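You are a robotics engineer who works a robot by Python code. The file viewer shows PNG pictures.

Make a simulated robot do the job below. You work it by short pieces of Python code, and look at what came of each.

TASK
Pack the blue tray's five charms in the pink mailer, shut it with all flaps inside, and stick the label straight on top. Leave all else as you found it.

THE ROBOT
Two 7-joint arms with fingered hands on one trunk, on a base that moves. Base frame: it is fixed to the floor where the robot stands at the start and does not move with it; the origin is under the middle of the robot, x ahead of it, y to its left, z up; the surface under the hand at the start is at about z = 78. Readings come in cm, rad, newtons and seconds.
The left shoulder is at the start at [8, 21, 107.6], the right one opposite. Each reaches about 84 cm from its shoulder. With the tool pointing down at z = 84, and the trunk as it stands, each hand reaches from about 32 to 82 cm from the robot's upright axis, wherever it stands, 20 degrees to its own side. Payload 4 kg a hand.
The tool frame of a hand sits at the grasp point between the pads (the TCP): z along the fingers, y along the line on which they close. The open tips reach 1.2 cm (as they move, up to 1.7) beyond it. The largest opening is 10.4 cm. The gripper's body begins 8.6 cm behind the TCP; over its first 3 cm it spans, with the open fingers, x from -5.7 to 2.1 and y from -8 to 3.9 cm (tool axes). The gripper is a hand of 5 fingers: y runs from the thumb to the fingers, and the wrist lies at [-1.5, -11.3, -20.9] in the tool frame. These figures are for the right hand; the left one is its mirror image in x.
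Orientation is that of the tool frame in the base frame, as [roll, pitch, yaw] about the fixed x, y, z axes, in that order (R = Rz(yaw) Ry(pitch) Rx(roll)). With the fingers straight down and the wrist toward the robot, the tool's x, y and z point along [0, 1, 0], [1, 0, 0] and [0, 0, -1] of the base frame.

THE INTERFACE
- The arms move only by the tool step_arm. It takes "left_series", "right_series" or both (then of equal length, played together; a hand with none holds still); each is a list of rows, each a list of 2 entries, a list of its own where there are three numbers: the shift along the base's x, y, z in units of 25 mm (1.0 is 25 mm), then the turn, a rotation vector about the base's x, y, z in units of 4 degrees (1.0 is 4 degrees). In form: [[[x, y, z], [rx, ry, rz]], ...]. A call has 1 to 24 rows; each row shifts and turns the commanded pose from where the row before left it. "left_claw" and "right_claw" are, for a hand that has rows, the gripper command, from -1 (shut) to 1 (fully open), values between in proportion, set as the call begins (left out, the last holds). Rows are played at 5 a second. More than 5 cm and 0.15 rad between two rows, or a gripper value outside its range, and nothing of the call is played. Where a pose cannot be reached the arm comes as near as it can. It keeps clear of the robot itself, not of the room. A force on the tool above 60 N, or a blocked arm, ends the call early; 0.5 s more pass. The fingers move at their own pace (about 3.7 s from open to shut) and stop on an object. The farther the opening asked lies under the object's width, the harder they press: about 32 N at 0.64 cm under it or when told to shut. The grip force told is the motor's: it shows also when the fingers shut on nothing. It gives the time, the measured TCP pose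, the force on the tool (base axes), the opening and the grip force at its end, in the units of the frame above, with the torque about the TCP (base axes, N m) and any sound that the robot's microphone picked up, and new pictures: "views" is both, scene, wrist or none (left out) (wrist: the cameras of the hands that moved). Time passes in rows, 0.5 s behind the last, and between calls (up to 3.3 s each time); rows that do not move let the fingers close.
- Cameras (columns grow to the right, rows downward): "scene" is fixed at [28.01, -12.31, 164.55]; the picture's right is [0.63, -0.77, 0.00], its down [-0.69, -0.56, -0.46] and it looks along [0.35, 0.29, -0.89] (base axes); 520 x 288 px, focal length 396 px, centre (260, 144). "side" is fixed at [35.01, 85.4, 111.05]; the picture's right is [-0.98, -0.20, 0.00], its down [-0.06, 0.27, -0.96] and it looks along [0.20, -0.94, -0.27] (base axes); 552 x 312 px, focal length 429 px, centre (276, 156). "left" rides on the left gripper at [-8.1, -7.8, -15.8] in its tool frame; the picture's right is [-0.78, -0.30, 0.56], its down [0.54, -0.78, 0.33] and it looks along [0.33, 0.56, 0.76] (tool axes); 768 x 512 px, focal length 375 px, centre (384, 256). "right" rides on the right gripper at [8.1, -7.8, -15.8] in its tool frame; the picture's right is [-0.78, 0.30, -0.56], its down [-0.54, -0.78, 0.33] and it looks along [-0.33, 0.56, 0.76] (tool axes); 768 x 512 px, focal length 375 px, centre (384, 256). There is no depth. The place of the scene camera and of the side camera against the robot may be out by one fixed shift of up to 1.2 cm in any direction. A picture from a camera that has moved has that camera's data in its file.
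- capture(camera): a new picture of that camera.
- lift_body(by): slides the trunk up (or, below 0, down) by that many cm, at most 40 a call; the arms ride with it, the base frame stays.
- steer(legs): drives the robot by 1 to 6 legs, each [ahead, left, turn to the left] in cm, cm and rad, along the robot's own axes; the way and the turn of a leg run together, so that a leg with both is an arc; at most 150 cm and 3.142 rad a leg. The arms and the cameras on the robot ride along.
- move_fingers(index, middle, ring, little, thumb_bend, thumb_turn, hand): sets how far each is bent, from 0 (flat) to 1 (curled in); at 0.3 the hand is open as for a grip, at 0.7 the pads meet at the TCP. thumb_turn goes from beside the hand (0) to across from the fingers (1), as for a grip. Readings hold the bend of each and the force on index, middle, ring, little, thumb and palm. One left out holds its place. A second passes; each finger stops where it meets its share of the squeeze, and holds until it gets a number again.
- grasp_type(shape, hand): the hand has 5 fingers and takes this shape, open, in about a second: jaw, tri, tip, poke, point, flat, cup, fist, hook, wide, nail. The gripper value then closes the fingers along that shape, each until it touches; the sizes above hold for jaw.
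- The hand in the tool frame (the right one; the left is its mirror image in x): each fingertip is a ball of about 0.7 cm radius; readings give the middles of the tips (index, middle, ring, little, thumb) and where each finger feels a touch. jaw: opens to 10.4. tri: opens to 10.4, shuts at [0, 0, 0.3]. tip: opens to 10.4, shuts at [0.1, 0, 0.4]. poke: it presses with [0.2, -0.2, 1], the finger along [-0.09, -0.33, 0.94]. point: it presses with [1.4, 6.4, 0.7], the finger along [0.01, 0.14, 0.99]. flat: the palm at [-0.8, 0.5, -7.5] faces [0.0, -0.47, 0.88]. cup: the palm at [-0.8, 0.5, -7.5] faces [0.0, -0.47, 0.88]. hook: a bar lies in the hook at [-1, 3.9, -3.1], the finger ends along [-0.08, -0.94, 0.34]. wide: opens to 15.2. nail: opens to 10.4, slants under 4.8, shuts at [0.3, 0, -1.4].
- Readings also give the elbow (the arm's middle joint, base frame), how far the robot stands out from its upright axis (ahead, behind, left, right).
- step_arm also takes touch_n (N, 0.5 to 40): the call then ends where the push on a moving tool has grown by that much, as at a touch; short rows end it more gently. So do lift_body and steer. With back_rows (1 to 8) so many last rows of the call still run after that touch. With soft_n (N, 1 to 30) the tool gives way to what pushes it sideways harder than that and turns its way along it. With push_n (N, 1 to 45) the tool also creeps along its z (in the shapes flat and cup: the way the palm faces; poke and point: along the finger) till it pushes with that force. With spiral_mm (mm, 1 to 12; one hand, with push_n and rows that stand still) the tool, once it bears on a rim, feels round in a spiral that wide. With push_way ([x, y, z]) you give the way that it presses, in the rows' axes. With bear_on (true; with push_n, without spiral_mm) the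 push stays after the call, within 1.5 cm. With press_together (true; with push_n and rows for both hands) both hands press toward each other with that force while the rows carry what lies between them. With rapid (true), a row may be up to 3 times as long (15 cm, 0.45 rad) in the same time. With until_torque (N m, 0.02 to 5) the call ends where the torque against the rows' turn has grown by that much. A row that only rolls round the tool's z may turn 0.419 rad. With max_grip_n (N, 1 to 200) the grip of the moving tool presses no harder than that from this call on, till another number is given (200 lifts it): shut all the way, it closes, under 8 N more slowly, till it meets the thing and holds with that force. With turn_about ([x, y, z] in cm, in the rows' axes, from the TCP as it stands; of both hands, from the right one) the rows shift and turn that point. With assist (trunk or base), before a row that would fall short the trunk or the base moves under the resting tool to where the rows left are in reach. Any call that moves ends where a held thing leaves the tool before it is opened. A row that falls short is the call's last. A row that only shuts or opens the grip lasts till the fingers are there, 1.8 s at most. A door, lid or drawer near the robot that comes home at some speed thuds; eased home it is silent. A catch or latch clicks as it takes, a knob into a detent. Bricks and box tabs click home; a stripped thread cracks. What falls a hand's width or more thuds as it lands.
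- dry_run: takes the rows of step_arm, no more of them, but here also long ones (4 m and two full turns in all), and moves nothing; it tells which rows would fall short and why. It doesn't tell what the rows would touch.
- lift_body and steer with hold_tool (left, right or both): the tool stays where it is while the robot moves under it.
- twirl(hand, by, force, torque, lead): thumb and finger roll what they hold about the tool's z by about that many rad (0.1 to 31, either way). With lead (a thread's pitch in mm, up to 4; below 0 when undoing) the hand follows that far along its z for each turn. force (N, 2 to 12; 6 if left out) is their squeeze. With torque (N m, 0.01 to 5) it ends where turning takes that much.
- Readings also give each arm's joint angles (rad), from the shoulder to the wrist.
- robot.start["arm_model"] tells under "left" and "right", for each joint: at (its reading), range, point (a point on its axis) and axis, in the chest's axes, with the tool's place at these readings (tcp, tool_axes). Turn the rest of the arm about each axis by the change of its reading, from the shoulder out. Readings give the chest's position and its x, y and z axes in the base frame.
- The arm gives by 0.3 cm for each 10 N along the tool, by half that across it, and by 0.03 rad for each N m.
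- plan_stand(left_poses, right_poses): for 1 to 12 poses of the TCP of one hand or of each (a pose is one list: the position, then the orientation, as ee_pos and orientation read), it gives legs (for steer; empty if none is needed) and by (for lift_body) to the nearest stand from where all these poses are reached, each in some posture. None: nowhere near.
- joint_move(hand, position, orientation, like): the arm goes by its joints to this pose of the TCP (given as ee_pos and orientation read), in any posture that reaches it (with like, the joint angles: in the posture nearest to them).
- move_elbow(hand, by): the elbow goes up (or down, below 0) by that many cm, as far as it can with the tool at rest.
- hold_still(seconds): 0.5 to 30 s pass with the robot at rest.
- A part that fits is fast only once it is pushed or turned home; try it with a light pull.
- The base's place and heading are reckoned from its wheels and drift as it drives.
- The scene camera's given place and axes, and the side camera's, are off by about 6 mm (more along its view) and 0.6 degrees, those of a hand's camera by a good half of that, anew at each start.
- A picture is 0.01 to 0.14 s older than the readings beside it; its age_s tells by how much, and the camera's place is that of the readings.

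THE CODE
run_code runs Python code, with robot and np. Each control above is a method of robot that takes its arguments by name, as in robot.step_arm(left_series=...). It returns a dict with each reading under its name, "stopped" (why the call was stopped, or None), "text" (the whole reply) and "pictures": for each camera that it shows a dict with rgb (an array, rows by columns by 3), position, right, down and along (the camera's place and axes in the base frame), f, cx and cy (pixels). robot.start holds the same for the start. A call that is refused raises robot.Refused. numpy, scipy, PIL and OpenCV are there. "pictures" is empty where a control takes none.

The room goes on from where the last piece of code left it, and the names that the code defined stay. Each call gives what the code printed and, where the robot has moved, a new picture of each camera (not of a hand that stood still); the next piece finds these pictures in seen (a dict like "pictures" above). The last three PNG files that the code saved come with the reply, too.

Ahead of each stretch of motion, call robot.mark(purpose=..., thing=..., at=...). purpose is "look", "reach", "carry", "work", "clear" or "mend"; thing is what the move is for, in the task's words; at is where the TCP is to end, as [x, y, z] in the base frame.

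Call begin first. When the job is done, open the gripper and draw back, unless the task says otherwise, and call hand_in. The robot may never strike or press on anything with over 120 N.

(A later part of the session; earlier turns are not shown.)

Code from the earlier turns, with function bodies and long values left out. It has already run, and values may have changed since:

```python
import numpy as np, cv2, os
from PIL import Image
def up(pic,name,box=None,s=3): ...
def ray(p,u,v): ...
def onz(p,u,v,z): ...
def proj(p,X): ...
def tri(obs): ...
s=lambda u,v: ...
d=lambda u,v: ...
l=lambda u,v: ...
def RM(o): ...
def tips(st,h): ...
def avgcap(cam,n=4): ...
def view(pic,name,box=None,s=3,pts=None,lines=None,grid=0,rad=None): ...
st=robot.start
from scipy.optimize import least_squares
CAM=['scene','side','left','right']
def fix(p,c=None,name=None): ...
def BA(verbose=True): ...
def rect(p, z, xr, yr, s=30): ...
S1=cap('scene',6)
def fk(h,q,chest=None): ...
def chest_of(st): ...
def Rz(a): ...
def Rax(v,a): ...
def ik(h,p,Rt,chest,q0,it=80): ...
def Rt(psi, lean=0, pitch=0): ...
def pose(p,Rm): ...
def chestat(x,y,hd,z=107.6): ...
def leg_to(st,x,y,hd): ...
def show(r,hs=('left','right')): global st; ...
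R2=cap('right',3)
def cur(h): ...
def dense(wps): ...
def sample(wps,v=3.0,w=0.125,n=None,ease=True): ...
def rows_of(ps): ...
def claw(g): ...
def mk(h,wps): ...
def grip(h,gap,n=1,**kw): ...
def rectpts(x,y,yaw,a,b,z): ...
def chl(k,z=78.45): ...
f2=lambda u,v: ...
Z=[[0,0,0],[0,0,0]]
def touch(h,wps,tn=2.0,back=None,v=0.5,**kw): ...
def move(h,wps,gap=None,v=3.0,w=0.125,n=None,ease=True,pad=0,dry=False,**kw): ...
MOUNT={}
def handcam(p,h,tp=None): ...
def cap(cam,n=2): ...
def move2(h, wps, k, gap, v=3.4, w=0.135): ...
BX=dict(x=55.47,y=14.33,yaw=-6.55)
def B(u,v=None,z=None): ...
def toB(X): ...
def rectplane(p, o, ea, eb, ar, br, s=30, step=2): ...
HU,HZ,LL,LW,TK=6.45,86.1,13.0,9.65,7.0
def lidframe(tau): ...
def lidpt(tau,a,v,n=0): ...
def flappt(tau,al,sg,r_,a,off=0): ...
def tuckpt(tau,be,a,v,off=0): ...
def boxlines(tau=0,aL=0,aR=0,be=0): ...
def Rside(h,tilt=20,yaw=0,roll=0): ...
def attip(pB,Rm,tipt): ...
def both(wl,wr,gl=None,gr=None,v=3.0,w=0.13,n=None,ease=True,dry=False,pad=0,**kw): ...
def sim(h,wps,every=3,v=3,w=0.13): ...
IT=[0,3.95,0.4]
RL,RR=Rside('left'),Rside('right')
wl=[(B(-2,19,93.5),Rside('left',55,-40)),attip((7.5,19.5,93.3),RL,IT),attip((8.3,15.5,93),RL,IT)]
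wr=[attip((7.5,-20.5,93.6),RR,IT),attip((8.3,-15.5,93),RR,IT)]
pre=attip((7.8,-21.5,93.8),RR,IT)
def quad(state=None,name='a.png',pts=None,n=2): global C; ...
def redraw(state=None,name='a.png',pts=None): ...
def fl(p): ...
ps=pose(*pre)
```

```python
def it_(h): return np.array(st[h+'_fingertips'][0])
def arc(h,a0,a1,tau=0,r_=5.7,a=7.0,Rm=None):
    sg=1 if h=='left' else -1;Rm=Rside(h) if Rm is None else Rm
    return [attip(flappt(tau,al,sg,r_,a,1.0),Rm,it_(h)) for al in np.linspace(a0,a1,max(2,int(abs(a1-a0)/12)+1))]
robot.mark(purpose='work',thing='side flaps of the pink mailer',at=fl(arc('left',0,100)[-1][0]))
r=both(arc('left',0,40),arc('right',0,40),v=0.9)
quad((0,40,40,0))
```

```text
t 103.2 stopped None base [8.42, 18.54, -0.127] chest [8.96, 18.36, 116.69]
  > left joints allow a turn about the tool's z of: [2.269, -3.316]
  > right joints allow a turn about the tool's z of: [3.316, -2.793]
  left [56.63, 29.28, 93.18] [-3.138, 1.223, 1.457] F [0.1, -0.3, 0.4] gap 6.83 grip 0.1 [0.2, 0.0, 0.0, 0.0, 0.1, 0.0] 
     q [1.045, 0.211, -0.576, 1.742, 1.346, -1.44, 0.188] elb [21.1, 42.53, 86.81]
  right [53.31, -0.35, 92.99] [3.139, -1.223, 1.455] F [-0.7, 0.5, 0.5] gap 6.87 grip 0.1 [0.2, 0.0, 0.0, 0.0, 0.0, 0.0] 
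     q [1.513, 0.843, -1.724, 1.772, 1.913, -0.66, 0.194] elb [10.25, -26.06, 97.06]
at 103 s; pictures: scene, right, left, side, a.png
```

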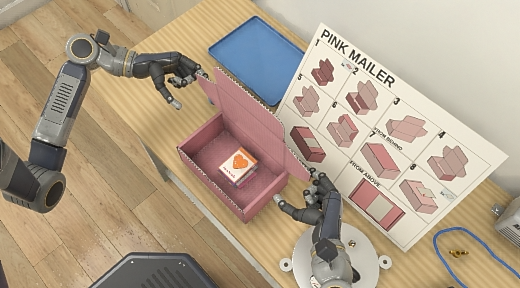

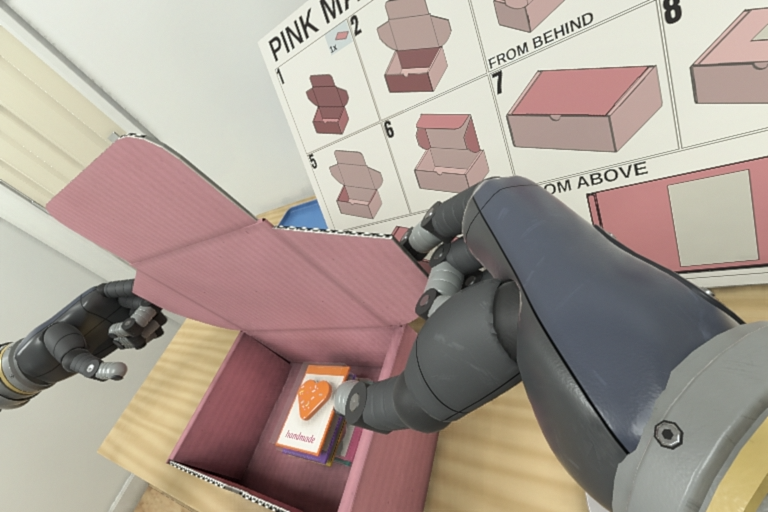

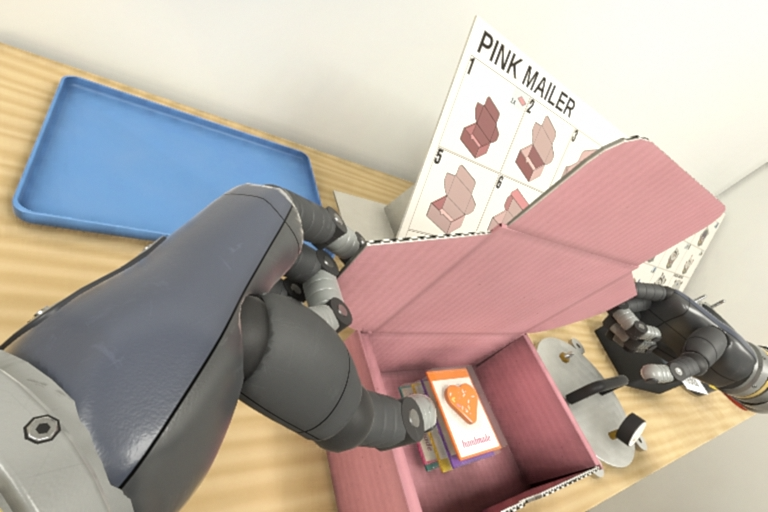

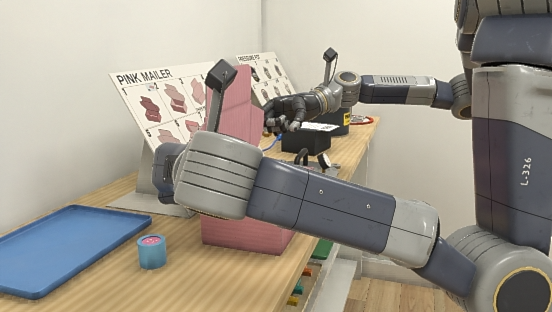

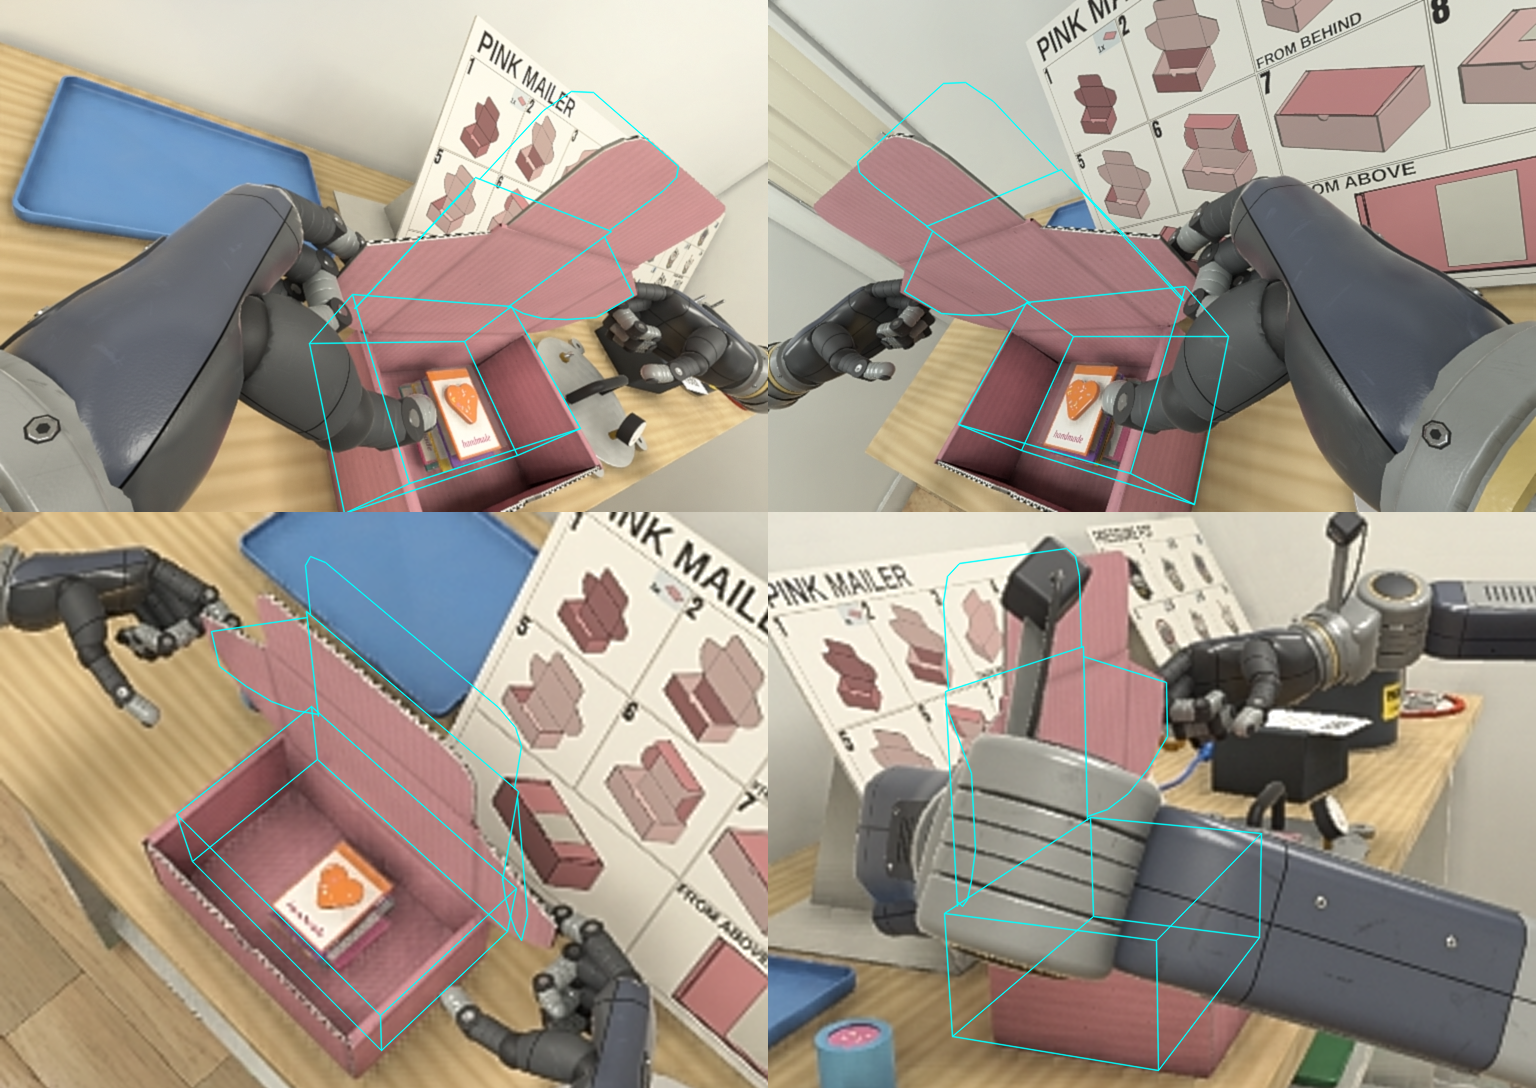

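```python
BX0=dict(BX)
CORN={'FLt':(-6.7,10.75,86),'FRt':(-6.7,-10.75,86),'BLt':(6.7,10.75,86),'BRt':(6.7,-10.75,86),'FLb':(-6.7,10.75,78),'FRb':(-6.7,-10.75,78),'BLb':(6.7,10.75,78),'BRb':(6.7,-10.75,78)}
def feat(k,s_):
    tau,aL,aR,be=s_
    if k in CORN:return np.array(CORN[k])
    sg=1 if k[-1]=='L' else -1;al=aL if sg>0 else aR
    return {'lid':lambda:lidpt(tau,LL,sg*LW),'up':lambda:flappt(tau,al,sg,6.9,9.8),'lo':lambda:flappt(tau,al,sg,6.9,5.6),'tk':lambda:tuckpt(tau,be,6.45,sg*8.7)}[k[:-1]]()
STATE=[0,0,0,0]
def fitbox(obs,s0=None):
    global STATE
    x0=np.r_[BX['x'],BX['y'],BX['yaw'],s0 or STATE]
    def res(x):
        BX.update(x=x[0],y=x[1],yaw=x[2])
        return np.r_[np.concatenate([(proj(C[c],B(feat(k,x[3:])))-[u,v])/(1 if c in('scene','side') else 3) for c,k,u,v in obs]),(x-x0)*np.r_[.2,.2,.1,.02,.02,.02,.02]]
    so=least_squares(res,x0,loss='soft_l1');rr=res(so.x);STATE=so.x[3:].tolist();print({k:round(float(v),2) for k,v in BX.items()},np.round(STATE,1),'res',rr[:-7].round(1))
sc=lambda k,u,v:('scene',k,130+u/3.08,40+(v-512)/3.08)
sd=lambda k,u,v:('side',k,120+(u-768)/2.75,50+(v-512)/2.75)
fitbox([sc('FLt',143,842),sc('FRt',346,1043),sc('FRb',352,1078),sc('BLt',283,733),('left','FRt',601,470),('right','FLt',168,463),('left','lidL',502,227),('right','lidR',264,221),('left','upL',366,245),('right','upR',392,239),('left','lidR',633,272),('right','lidL',133,263),('left','tkL',637,139),('right','tkR',120,138)])
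redraw(STATE)
for h in('left','right'): print(toB(tips(st,h)[[0,4]]),toB(cur(h)[0]))
```

```text
{'x': 52.34, 'y': 14.8, 'yaw': -6.45} [3.9 0.8 3.8 2.8] res [-0.6 -0.5 -0.3  0.8 -0.8  0.1 -1.4 -1.1 -0.1 -1.7  0.1 -1.   1.3 -0.  -1.1 -0.9  2.  -0.3  0.1  0.   2.2 -2.  -1.8 -0.3 -2.1  3.2  5.4  0.6]
[[ 6.78 14.54 93.09]
 [-1.55 14.64 93.08]] [ 2.63 14.87 93.18]
[[  6.73 -14.6   92.94]
 [ -1.4  -14.72  92.91]] [  2.66 -14.94  92.99]
at 103 s; pictures: a.png
```

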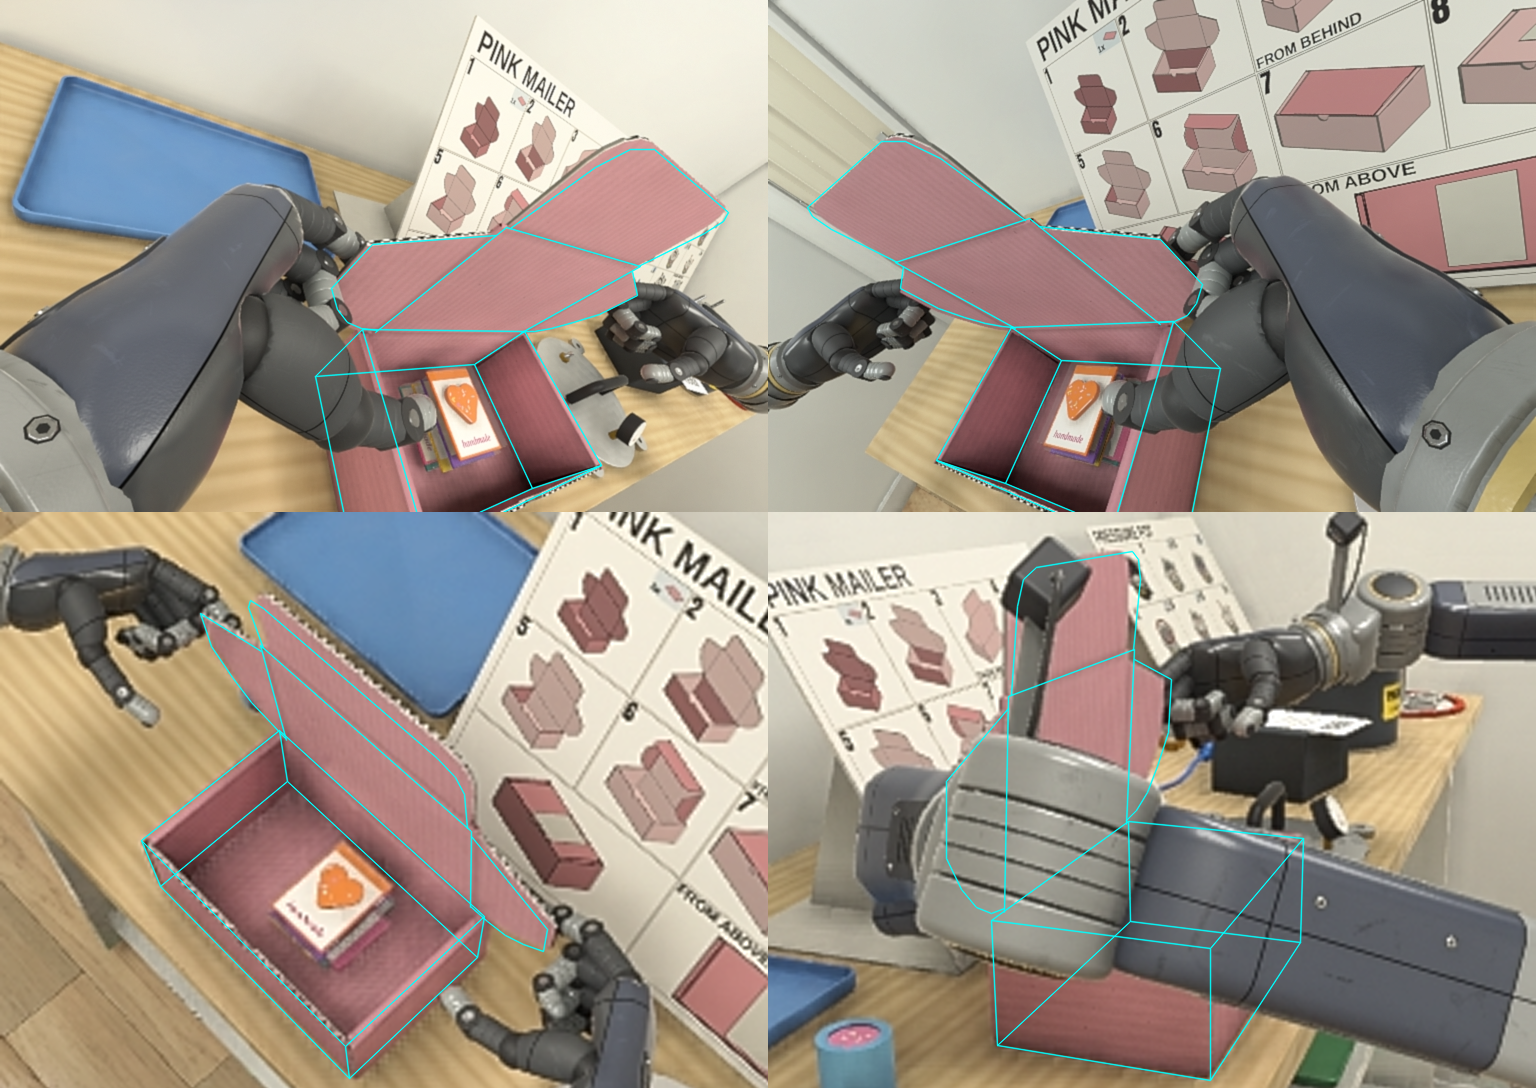

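```python
robot.mark(purpose='reach',thing='side flaps of the pink mailer',at=fl(B(6.5,15.3,95.1)))
r=both([B(6.5,15.3,95.1)],[B(6.5,-15.3,95.1)],gl=0,gr=0,n=10,ease=False,pad=3,max_grip_n=12)
for h in('left','right'): print(st[h+'_fingertips'],toB(tips(st,h)[[0,4]]))
quad((0,0,0,0))
```

```text
t 106.3 stopped None base [8.42, 18.54, -0.127] chest [8.99, 18.36, 116.69]
  > left joints allow a turn about the tool's z of: [1.92, -2.793]
  > right joints allow a turn about the tool's z of: [2.967, -2.094]
  left [60.37, 29.18, 95.04] [-3.138, 1.223, 1.457] F [-0.1, 0.3, -0.7] gap 4.7 grip 0.0 [0.0, 0.0, 0.1, 0.0, 0.1, 0.0] 
     q [0.993, 0.374, -0.627, 1.649, 1.4, -1.344, 0.258] elb [24.79, 46.02, 88.15]
  right [57.19, -1.21, 95.04] [-3.138, -1.222, 1.451] F [0.5, -0.1, 0.2] gap 0.11 grip 12.4 [10.3, 0.0, 0.0, 0.0, 10.2, 0.0] 
     q [1.339, 0.929, -1.604, 1.676, 1.974, -0.646, 0.237] elb [14.48, -27.74, 98.89]
[[-0.03, 4.15, 0.32], [0.9, -0.32, -4.73], [2.48, -0.7, -5.55], [3.58, -0.79, -6.18], [-0.01, -1.84, 0.3]] [[10.51 14.86 94.95]
 [ 4.52 14.92 94.95]]
[[0.29, 0.22, 0.28], [-0.93, -0.4, -5.04], [-2.54, -0.67, -5.79], [-3.65, -0.83, -6.35], [0.03, -0.97, 0.23]] [[  6.84 -15.    95.22]
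 [  5.65 -15.13  94.99]]
at 107 s; pictures: scene, right, left, side, a.png
```

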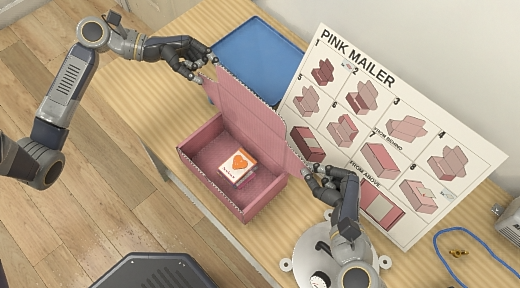

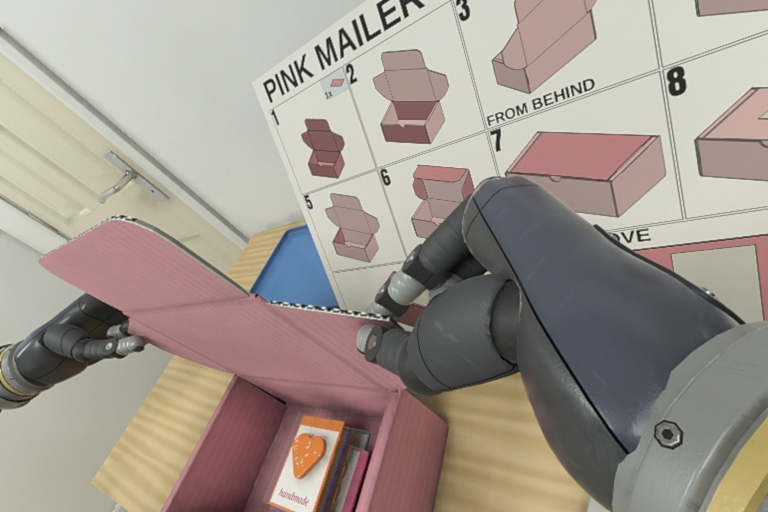

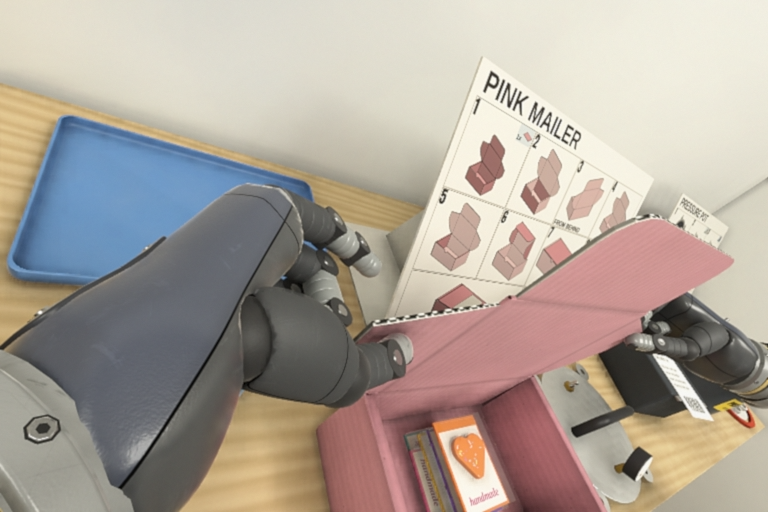

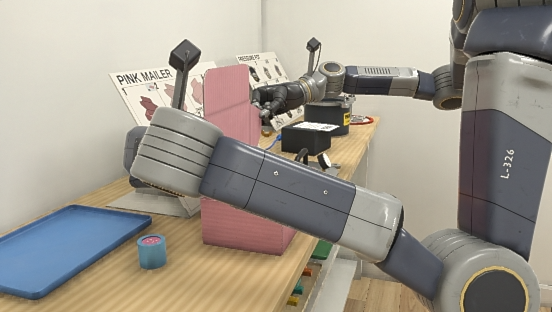

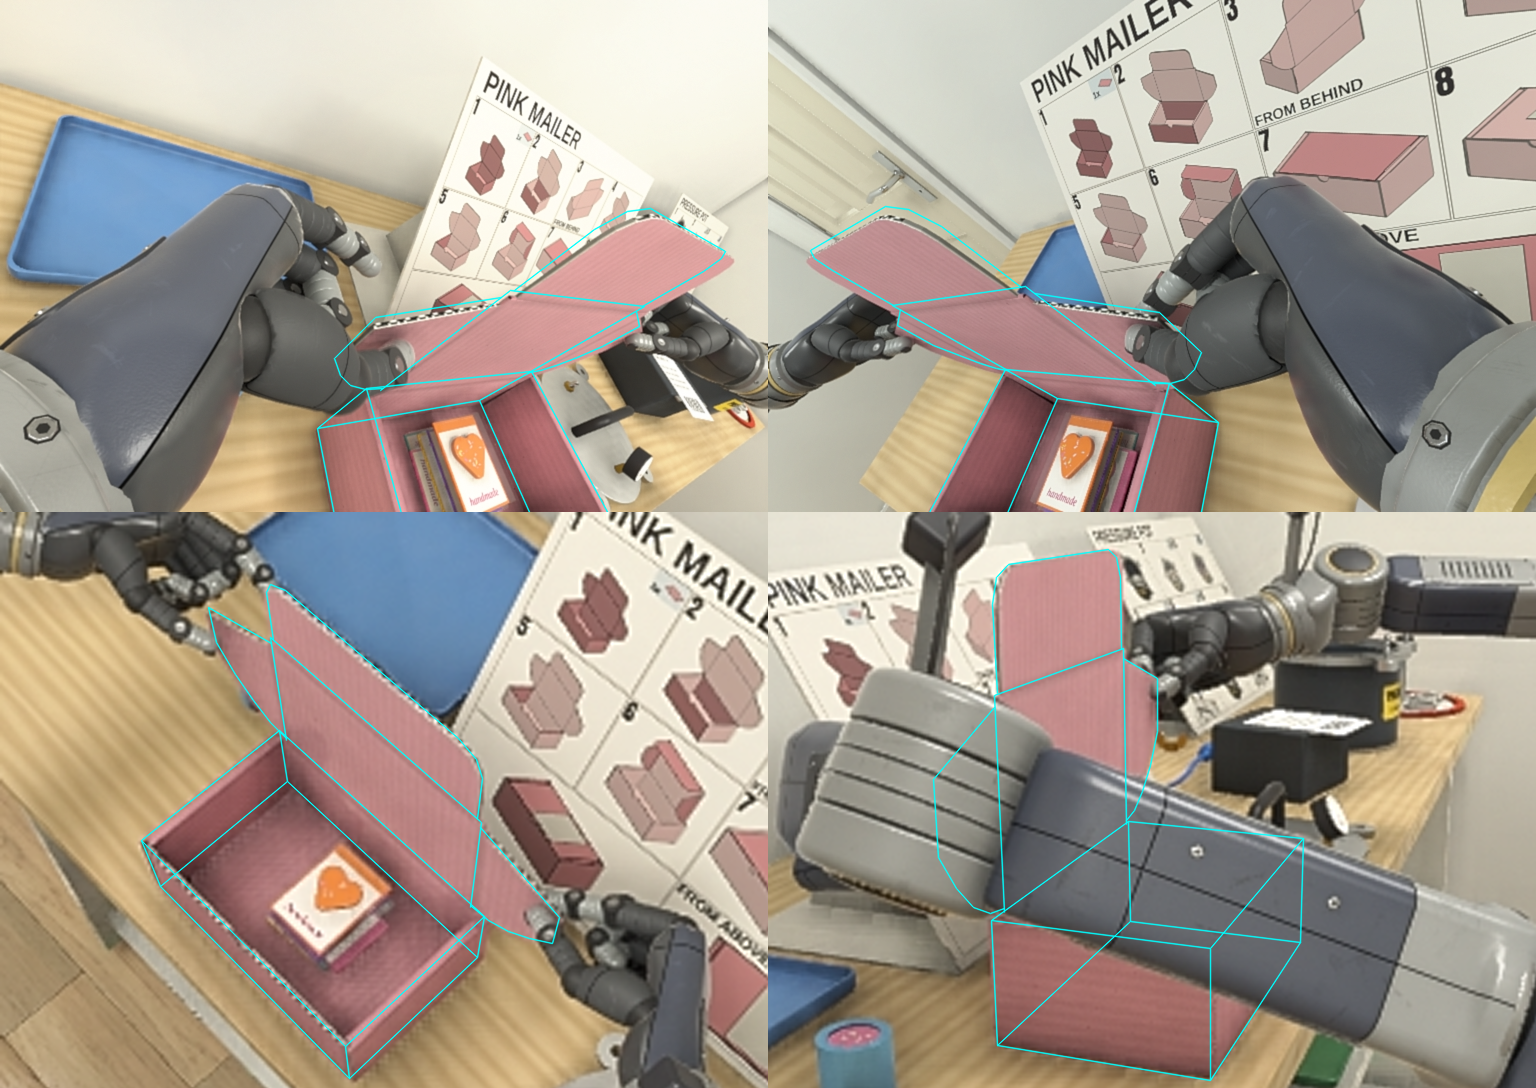

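```python
r=grip('left',0,n=1,max_grip_n=12)
for h in('left','right'): print(st[h+'_fingertips'],st[h+'_bend'],toB(tips(st,h)[[0,4]]))
```

```text
t 109.0 stopped None base [8.42, 18.54, -0.127] chest [8.96, 18.38, 116.69]
  > left joints allow a turn about the tool's z of: [1.92, -2.793]
  left [60.48, 29.31, 95.16] [3.14, 1.223, 1.452] F [-0.6, 1.0, 1.4] gap 0.98 grip 12.9 [7.5, 0.1, 0.1, 0.0, 8.0, 0.1] 
     q [0.995, 0.375, -0.625, 1.648, 1.401, -1.344, 0.258] elb [24.79, 46.02, 88.15]
[[-0.13, 2.13, 0.23], [0.85, -0.04, -5.6], [2.54, -0.5, -6.48], [3.71, -0.64, -7.0], [-0.04, 0.76, 0.06]] [0.59, 0.99, 1.0, 1.0, 0.7, 1.0] [[ 8.58 15.06 95.2 ]
 [ 7.22 15.26 95.18]]
[[0.22, 0.19, 0.4], [-0.86, -0.2, -5.78], [-2.5, -0.39, -6.63], [-3.73, -0.45, -7.14], [0.02, -1.19, 0.3]] [0.7, 1.0, 1.0, 1.0, 0.68, 1.0] [[  6.8  -14.93  95.15]
 [  5.42 -15.09  95.  ]]
at 109 s; pictures: scene, left, side
```

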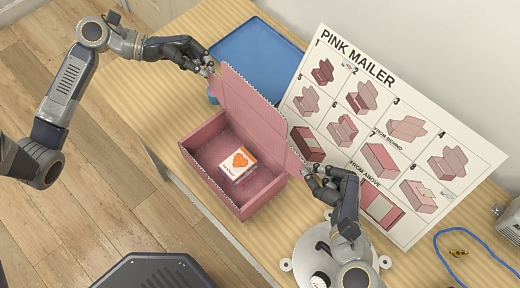

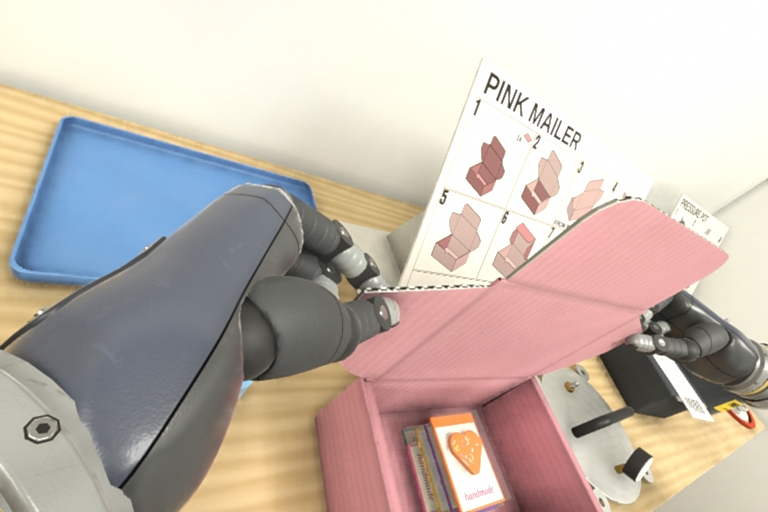

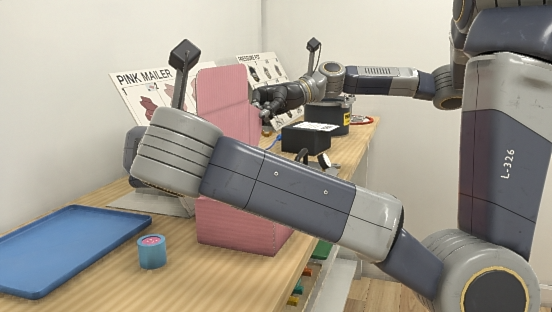

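```python
def pinch(h): f=np.array(st[h+'_fingertips']);return (f[0]+f[4])/2
PW={h:cur(h)[0]+cur(h)[1]@pinch(h) for h in('left','right')}
rp=(np.linalg.norm(PW['left']-PW['right'])-2*LW)/2;print(rp)
BX.update(BX0)
def foldw(h,seq):
    sg=1 if h=='left' else -1;out=[]
    p0=toB(cur(h)[0]+cur(h)[1]@pinch(h));e0=p0-flappt(seq[0][0],seq[0][1],sg,rp,9.0,0.1)
    for i,(tau,al,yw,tl) in enumerate(seq):
        if i: out.append(attip(flappt(tau,al,sg,rp,9.0,0.1)+e0*(1-i/(len(seq)-1)),Rside(h,tl,yw),pinch(h)))
    return out
seq=[(0,a,a,20) for a in np.linspace(0,55,6)]
seq2=seq+[(0,68,58,22),(0,82,61,24),(0,96,62,26),(12,96,62,30),(24,96,60,36),(36,96,58,42),(48,95,55,48)]
sim('left',foldw('left',seq2),4);sim('right',foldw('right',seq2),4)
both(foldw('left',seq2),foldw('right',seq2),dry=True)
robot.mark(purpose='work',thing='side flaps of the pink mailer',at=fl(B(flappt(0,96,1,rp,9))))
r=both(foldw('left',seq),foldw('right',seq),w=0.11)
for h in('left','right'): print(st[h+'_fingertips'][0],st[h+'_fingertips'][4],toB(tips(st,h)[[0,4]]))
quad((0,55,55,0))
```

```text
5.463648018380246
left 0 tcp [ 3.27 15.45 95.16] cam [ -4.31  27.47 108.15] wr [ -8.02  35.67 100.88] el [-34.25  28.1   88.28] 0.0 0.67 [ 0.99  0.38 -0.63  1.64  1.41 -1.34  0.25]
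left 4 tcp [ 1.64 14.57 95.15] cam [ -9.75  23.04 108.16] wr [-16.17  29.36 100.9 ] el [-40.47  18.69  86.73] 0.0 0.57 [ 1.01  0.   -0.58  1.99  1.02 -1.16  0.42]
left 8 tcp [ 0.21 12.53 95.13] cam [-13.82  14.69 108.14] wr [-22.45  17.27 100.88] el [-49.43   8.53  90.88] 0.0 0.33 [ 0.9  -0.49 -0.75  2.23  0.22 -0.64  0.8 ]
left 12 tcp [-3.16  8.04 92.44] cam [-14.07   5.48 108.1 ] wr [-24.42   7.07 103.2 ] el [-53.46   2.11  97.14] 0.0 0.32 [ 0.96 -0.83 -1.13  2.22 -0.9  -0.64  1.34]
left 15 tcp [-4.85  8.18 88.12] cam [-12.87   4.51 105.23] wr [-23.73   7.56 102.67] el [-51.78   8.76  91.89] 0.0 0.37 [ 0.8  -0.57 -1.12  2.2  -0.83 -0.99  1.34]
right 0 tcp [  3.47 -15.26  95.08] cam [ -4.51 -27.28 108.07] wr [ -7.89 -35.42 100.83] el [-36.11 -45.08  97.  ] 0.0 0.53 [ 1.33  0.86 -1.54  1.67  1.89 -0.71  0.27]
right 4 tcp [  1.91 -15.12  95.08] cam [ -9.85 -23.49 108.07] wr [-15.92 -29.88 100.84] el [-42.73 -41.29  93.42] 0.0 0.23 [ 1.64  0.67 -1.8   2.    1.   -0.5   1.01]
right 8 tcp [  0.24 -13.87  95.09] cam [-14.06 -15.82 108.08] wr [-22.4  -18.66 100.84] el [-41.1  -40.82  92.87] 0.0 0.29 [ 1.57  0.62 -2.21  2.21 -0.54 -0.92  2.42]
right 12 tcp [-2.69 -9.75 92.48] cam [-13.8   -6.89 108.14] wr [-23.94  -8.78 103.27] el [-36.77 -31.29  88.  ] 0.0 0.4 [ 1.09  0.28 -1.99  2.17 -0.73 -1.53  2.19]
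right 15 tcp [-3.86 -9.87 88.25] cam [-12.14  -5.93 105.36] wr [-22.75  -9.23 102.8 ] el [-36.78 -31.35  88.02] 0.0 0.43 [ 1.09  0.28 -1.94  2.14 -0.57 -1.58  1.99]
15 every row is in reach
left fingertips at the last pose, as now bent (base frame): [[53.0, 24.3, 87.9], [48.0, 25.8, 91.6], [46.4, 26.7, 91.2], [45.5, 27.4, 90.8], [52.0, 23.5, 88.1]]
right fingertips at the last pose, as now bent (base frame): [[50.9, 4.9, 88.2], [46.3, 2.9, 92.1], [44.7, 2.2, 91.6], [43.6, 1.7, 91.2], [50.1, 5.9, 88.1]]
t 112.6 stopped None base [8.43, 18.54, -0.127] chest [8.75, 18.3, 116.62]
  > left joints allow a turn about the tool's z of: [3.665, -1.745]
  > right joints allow a turn about the tool's z of: [1.047, -3.142]
  left [57.59, 26.03, 95.16] [3.141, 1.219, 2.415] F [-0.1, 3.5, 0.3] gap 1.1 grip 12.0 [9.8, 0.0, 0.0, 0.1, 8.9, 0.0] 
     q [0.644, -0.401, -0.737, 2.211, -0.349, -0.602, 1.421] elb [7.08, 32.94, 89.72]
  right [55.94, 0.52, 95.34] [3.132, -1.218, 0.507] F [-0.4, -2.2, 0.2] gap 0.0 grip 12.3 [12.3, 0.0, 0.0, 0.0, 9.8, 0.1] 
     q [1.777, 0.304, -2.3, 2.161, -0.62, -0.937, 2.175] elb [9.33, -12.84, 88.42]
[-0.05, 2.32, 0.32] [-0.1, 1.13, -0.09] [[ 2.36 13.58 95.1 ]
 [ 1.38 12.82 95.29]]
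[0.26, 0.33, 0.34] [0.03, -0.97, 0.29] [[  2.57 -13.7   95.47]
 [  1.72 -12.71  95.26]]
at 113 s; pictures: scene, right, left, side, a.png
```

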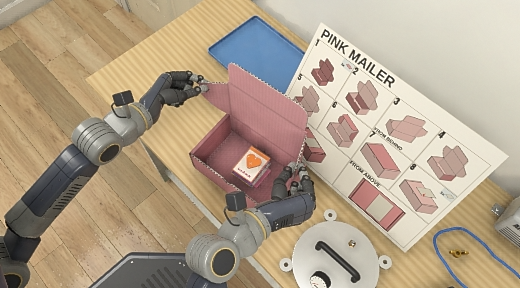

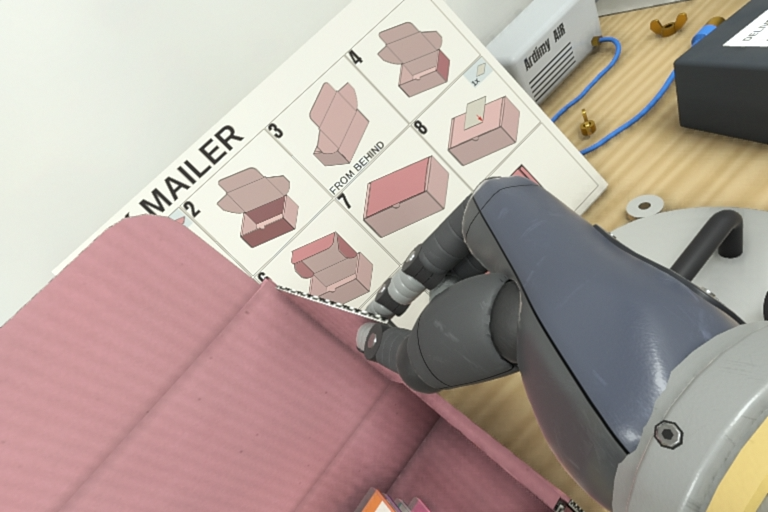

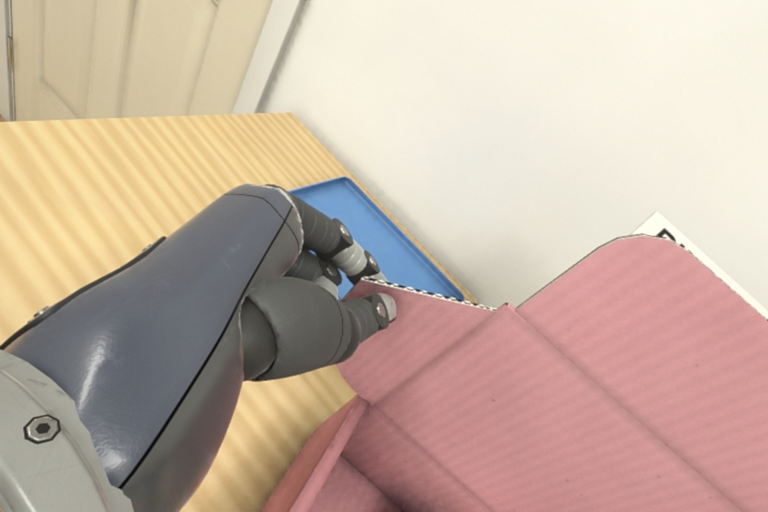

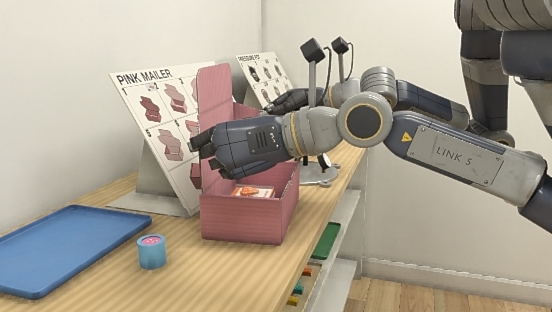

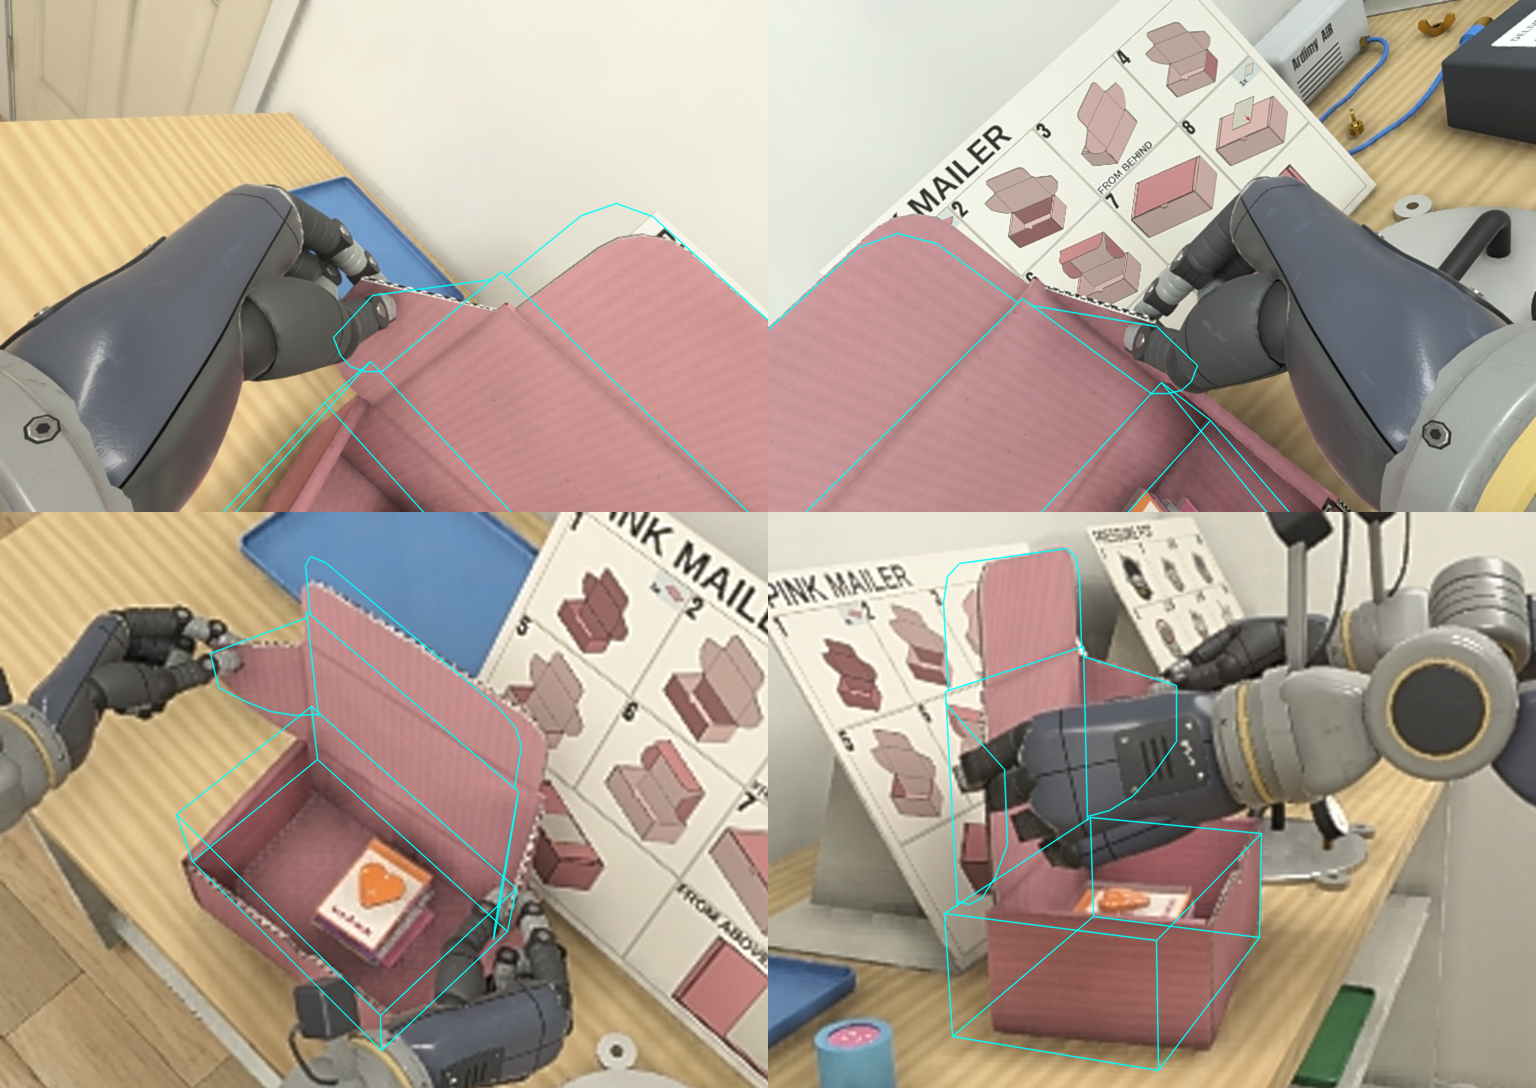

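```python
fitbox([sc('FLt',181,861),sc('BLt',301,740),sd('FLb',1213,1049),sd('BLb',993,1033),sd('FRt',1258,835),('left','lidL',507,304),('right','lidR',266,282),('left','upL',362,282),('right','upR',392,327)],[0,30,75,0])
BX.update(BX0)
def fw(h,seq): 
    sg=1 if h=='left' else -1
    return [attip(flappt(tau,al,sg,rp,9.0,0.1),Rside(h,tl,yw),pinch(h)) for tau,al,yw,tl in seq]
wl=fw('left',[(0,62,68,21),(0,72,78,23),(0,84,82,25)]);wr=fw('right',[(0,62,55,21),(0,72,55,23),(0,84,55,25)])
sim('left',wl,4);sim('right',wr,4)
r=both(wl,wr,w=0.09)
for h in('left','right'): print(st[h+'_fingertips'][0],st[h+'_fingertips'][4],toB(tips(st,h)[[0,4]]),st[h+'_moment'])
quad((0,84,84,0))
```

```text
{'x': 54.56, 'y': 12.36, 'yaw': 1.79} [ 0.9 19.3 72.5  0. ] res [-0.1 -0.2 -0.6 -2.1 -0.9  0.9  0.7  0.   0.3 -5.   0.6  0.9  0.1 -0.5 -0.5 -0.1 -0.4 -0.2]
left 0 tcp [ 0.77 11.87 95.16] cam [-13.38  12.49 108.2 ] wr [-22.25  14.15 100.97] el [-50.03  12.9   89.52] 0.0 0.36 [ 0.64 -0.39 -0.73  2.21 -0.34 -0.61  1.42]
left 4 tcp [ 0.76  9.52 95.08] cam [-11.64   4.15 108.79] wr [-20.8    2.09 102.04] el [-49.52   3.77  93.27] 0.0 0.48 [ 1.09 -0.67 -1.41  2.   -1.5  -0.82  2.16]
left 5 tcp [ 0.65  8.63 95.08] cam [-11.1    2.6  109.09] wr [-20.33   0.12 102.57] el [-48.43   4.07  92.61] 0.0 0.51 [ 1.13 -0.64 -1.53  1.96 -1.55 -0.96  2.2 ]
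right 0 tcp [  2.04 -13.67  95.34] cam [-12.37 -13.99 108.35] wr [-20.98 -15.94 101.12] el [-39.62 -36.78  90.06] 0.0 0.41 [ 1.45  0.45 -2.1   2.15 -0.61 -1.05  2.35]
right 2 tcp [  0.93 -10.78  95.1 ] cam [-12.53 -10.47 109.09] wr [-21.63 -12.72 102.59] el [-37.44 -34.39  88.99] 0.0 0.4 [ 1.24  0.38 -1.98  2.16 -0.62 -1.23  2.26]
t 114.8 stopped None base [8.42, 18.54, -0.127] chest [8.7, 18.25, 116.5]
  > left joints allow a turn about the tool's z of: [2.967, -1.92]
  > right joints allow a turn about the tool's z of: [1.047, -2.967]
  left [57.08, 22.67, 94.85] [3.137, 1.139, 2.891] F [-0.5, 2.3, 2.1] gap 1.06 grip 12.0 [9.0, 0.0, 0.1, 0.0, 6.8, 0.0] 
     q [1.124, -0.49, -1.634, 1.95, -1.48, -1.115, 2.239] elb [9.96, 27.74, 89.99]
  right [55.08, 3.5, 94.95] [3.141, -1.141, 0.487] F [-0.5, -4.0, 0.9] gap 0.0 grip 11.8 [16.3, 0.0, 0.0, 0.0, 12.4, 0.1] 
     q [1.485, 0.253, -2.157, 2.168, -0.674, -1.148, 2.154] elb [11.68, -12.09, 88.08]
[-0.05, 2.32, 0.32] [-0.14, 0.93, 0.0] [[ 1.26 10.73 94.77]
 [ 0.83  9.38 94.98]] [0.03, -0.01, 0.07]
[0.22, 0.35, 0.31] [0.13, -1.11, 0.32] [[  1.35 -10.88  95.02]
 [  0.51  -9.69  94.93]] [-0.01, -0.06, -0.15]
at 115 s; pictures: scene, right, left, side, a.png
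```

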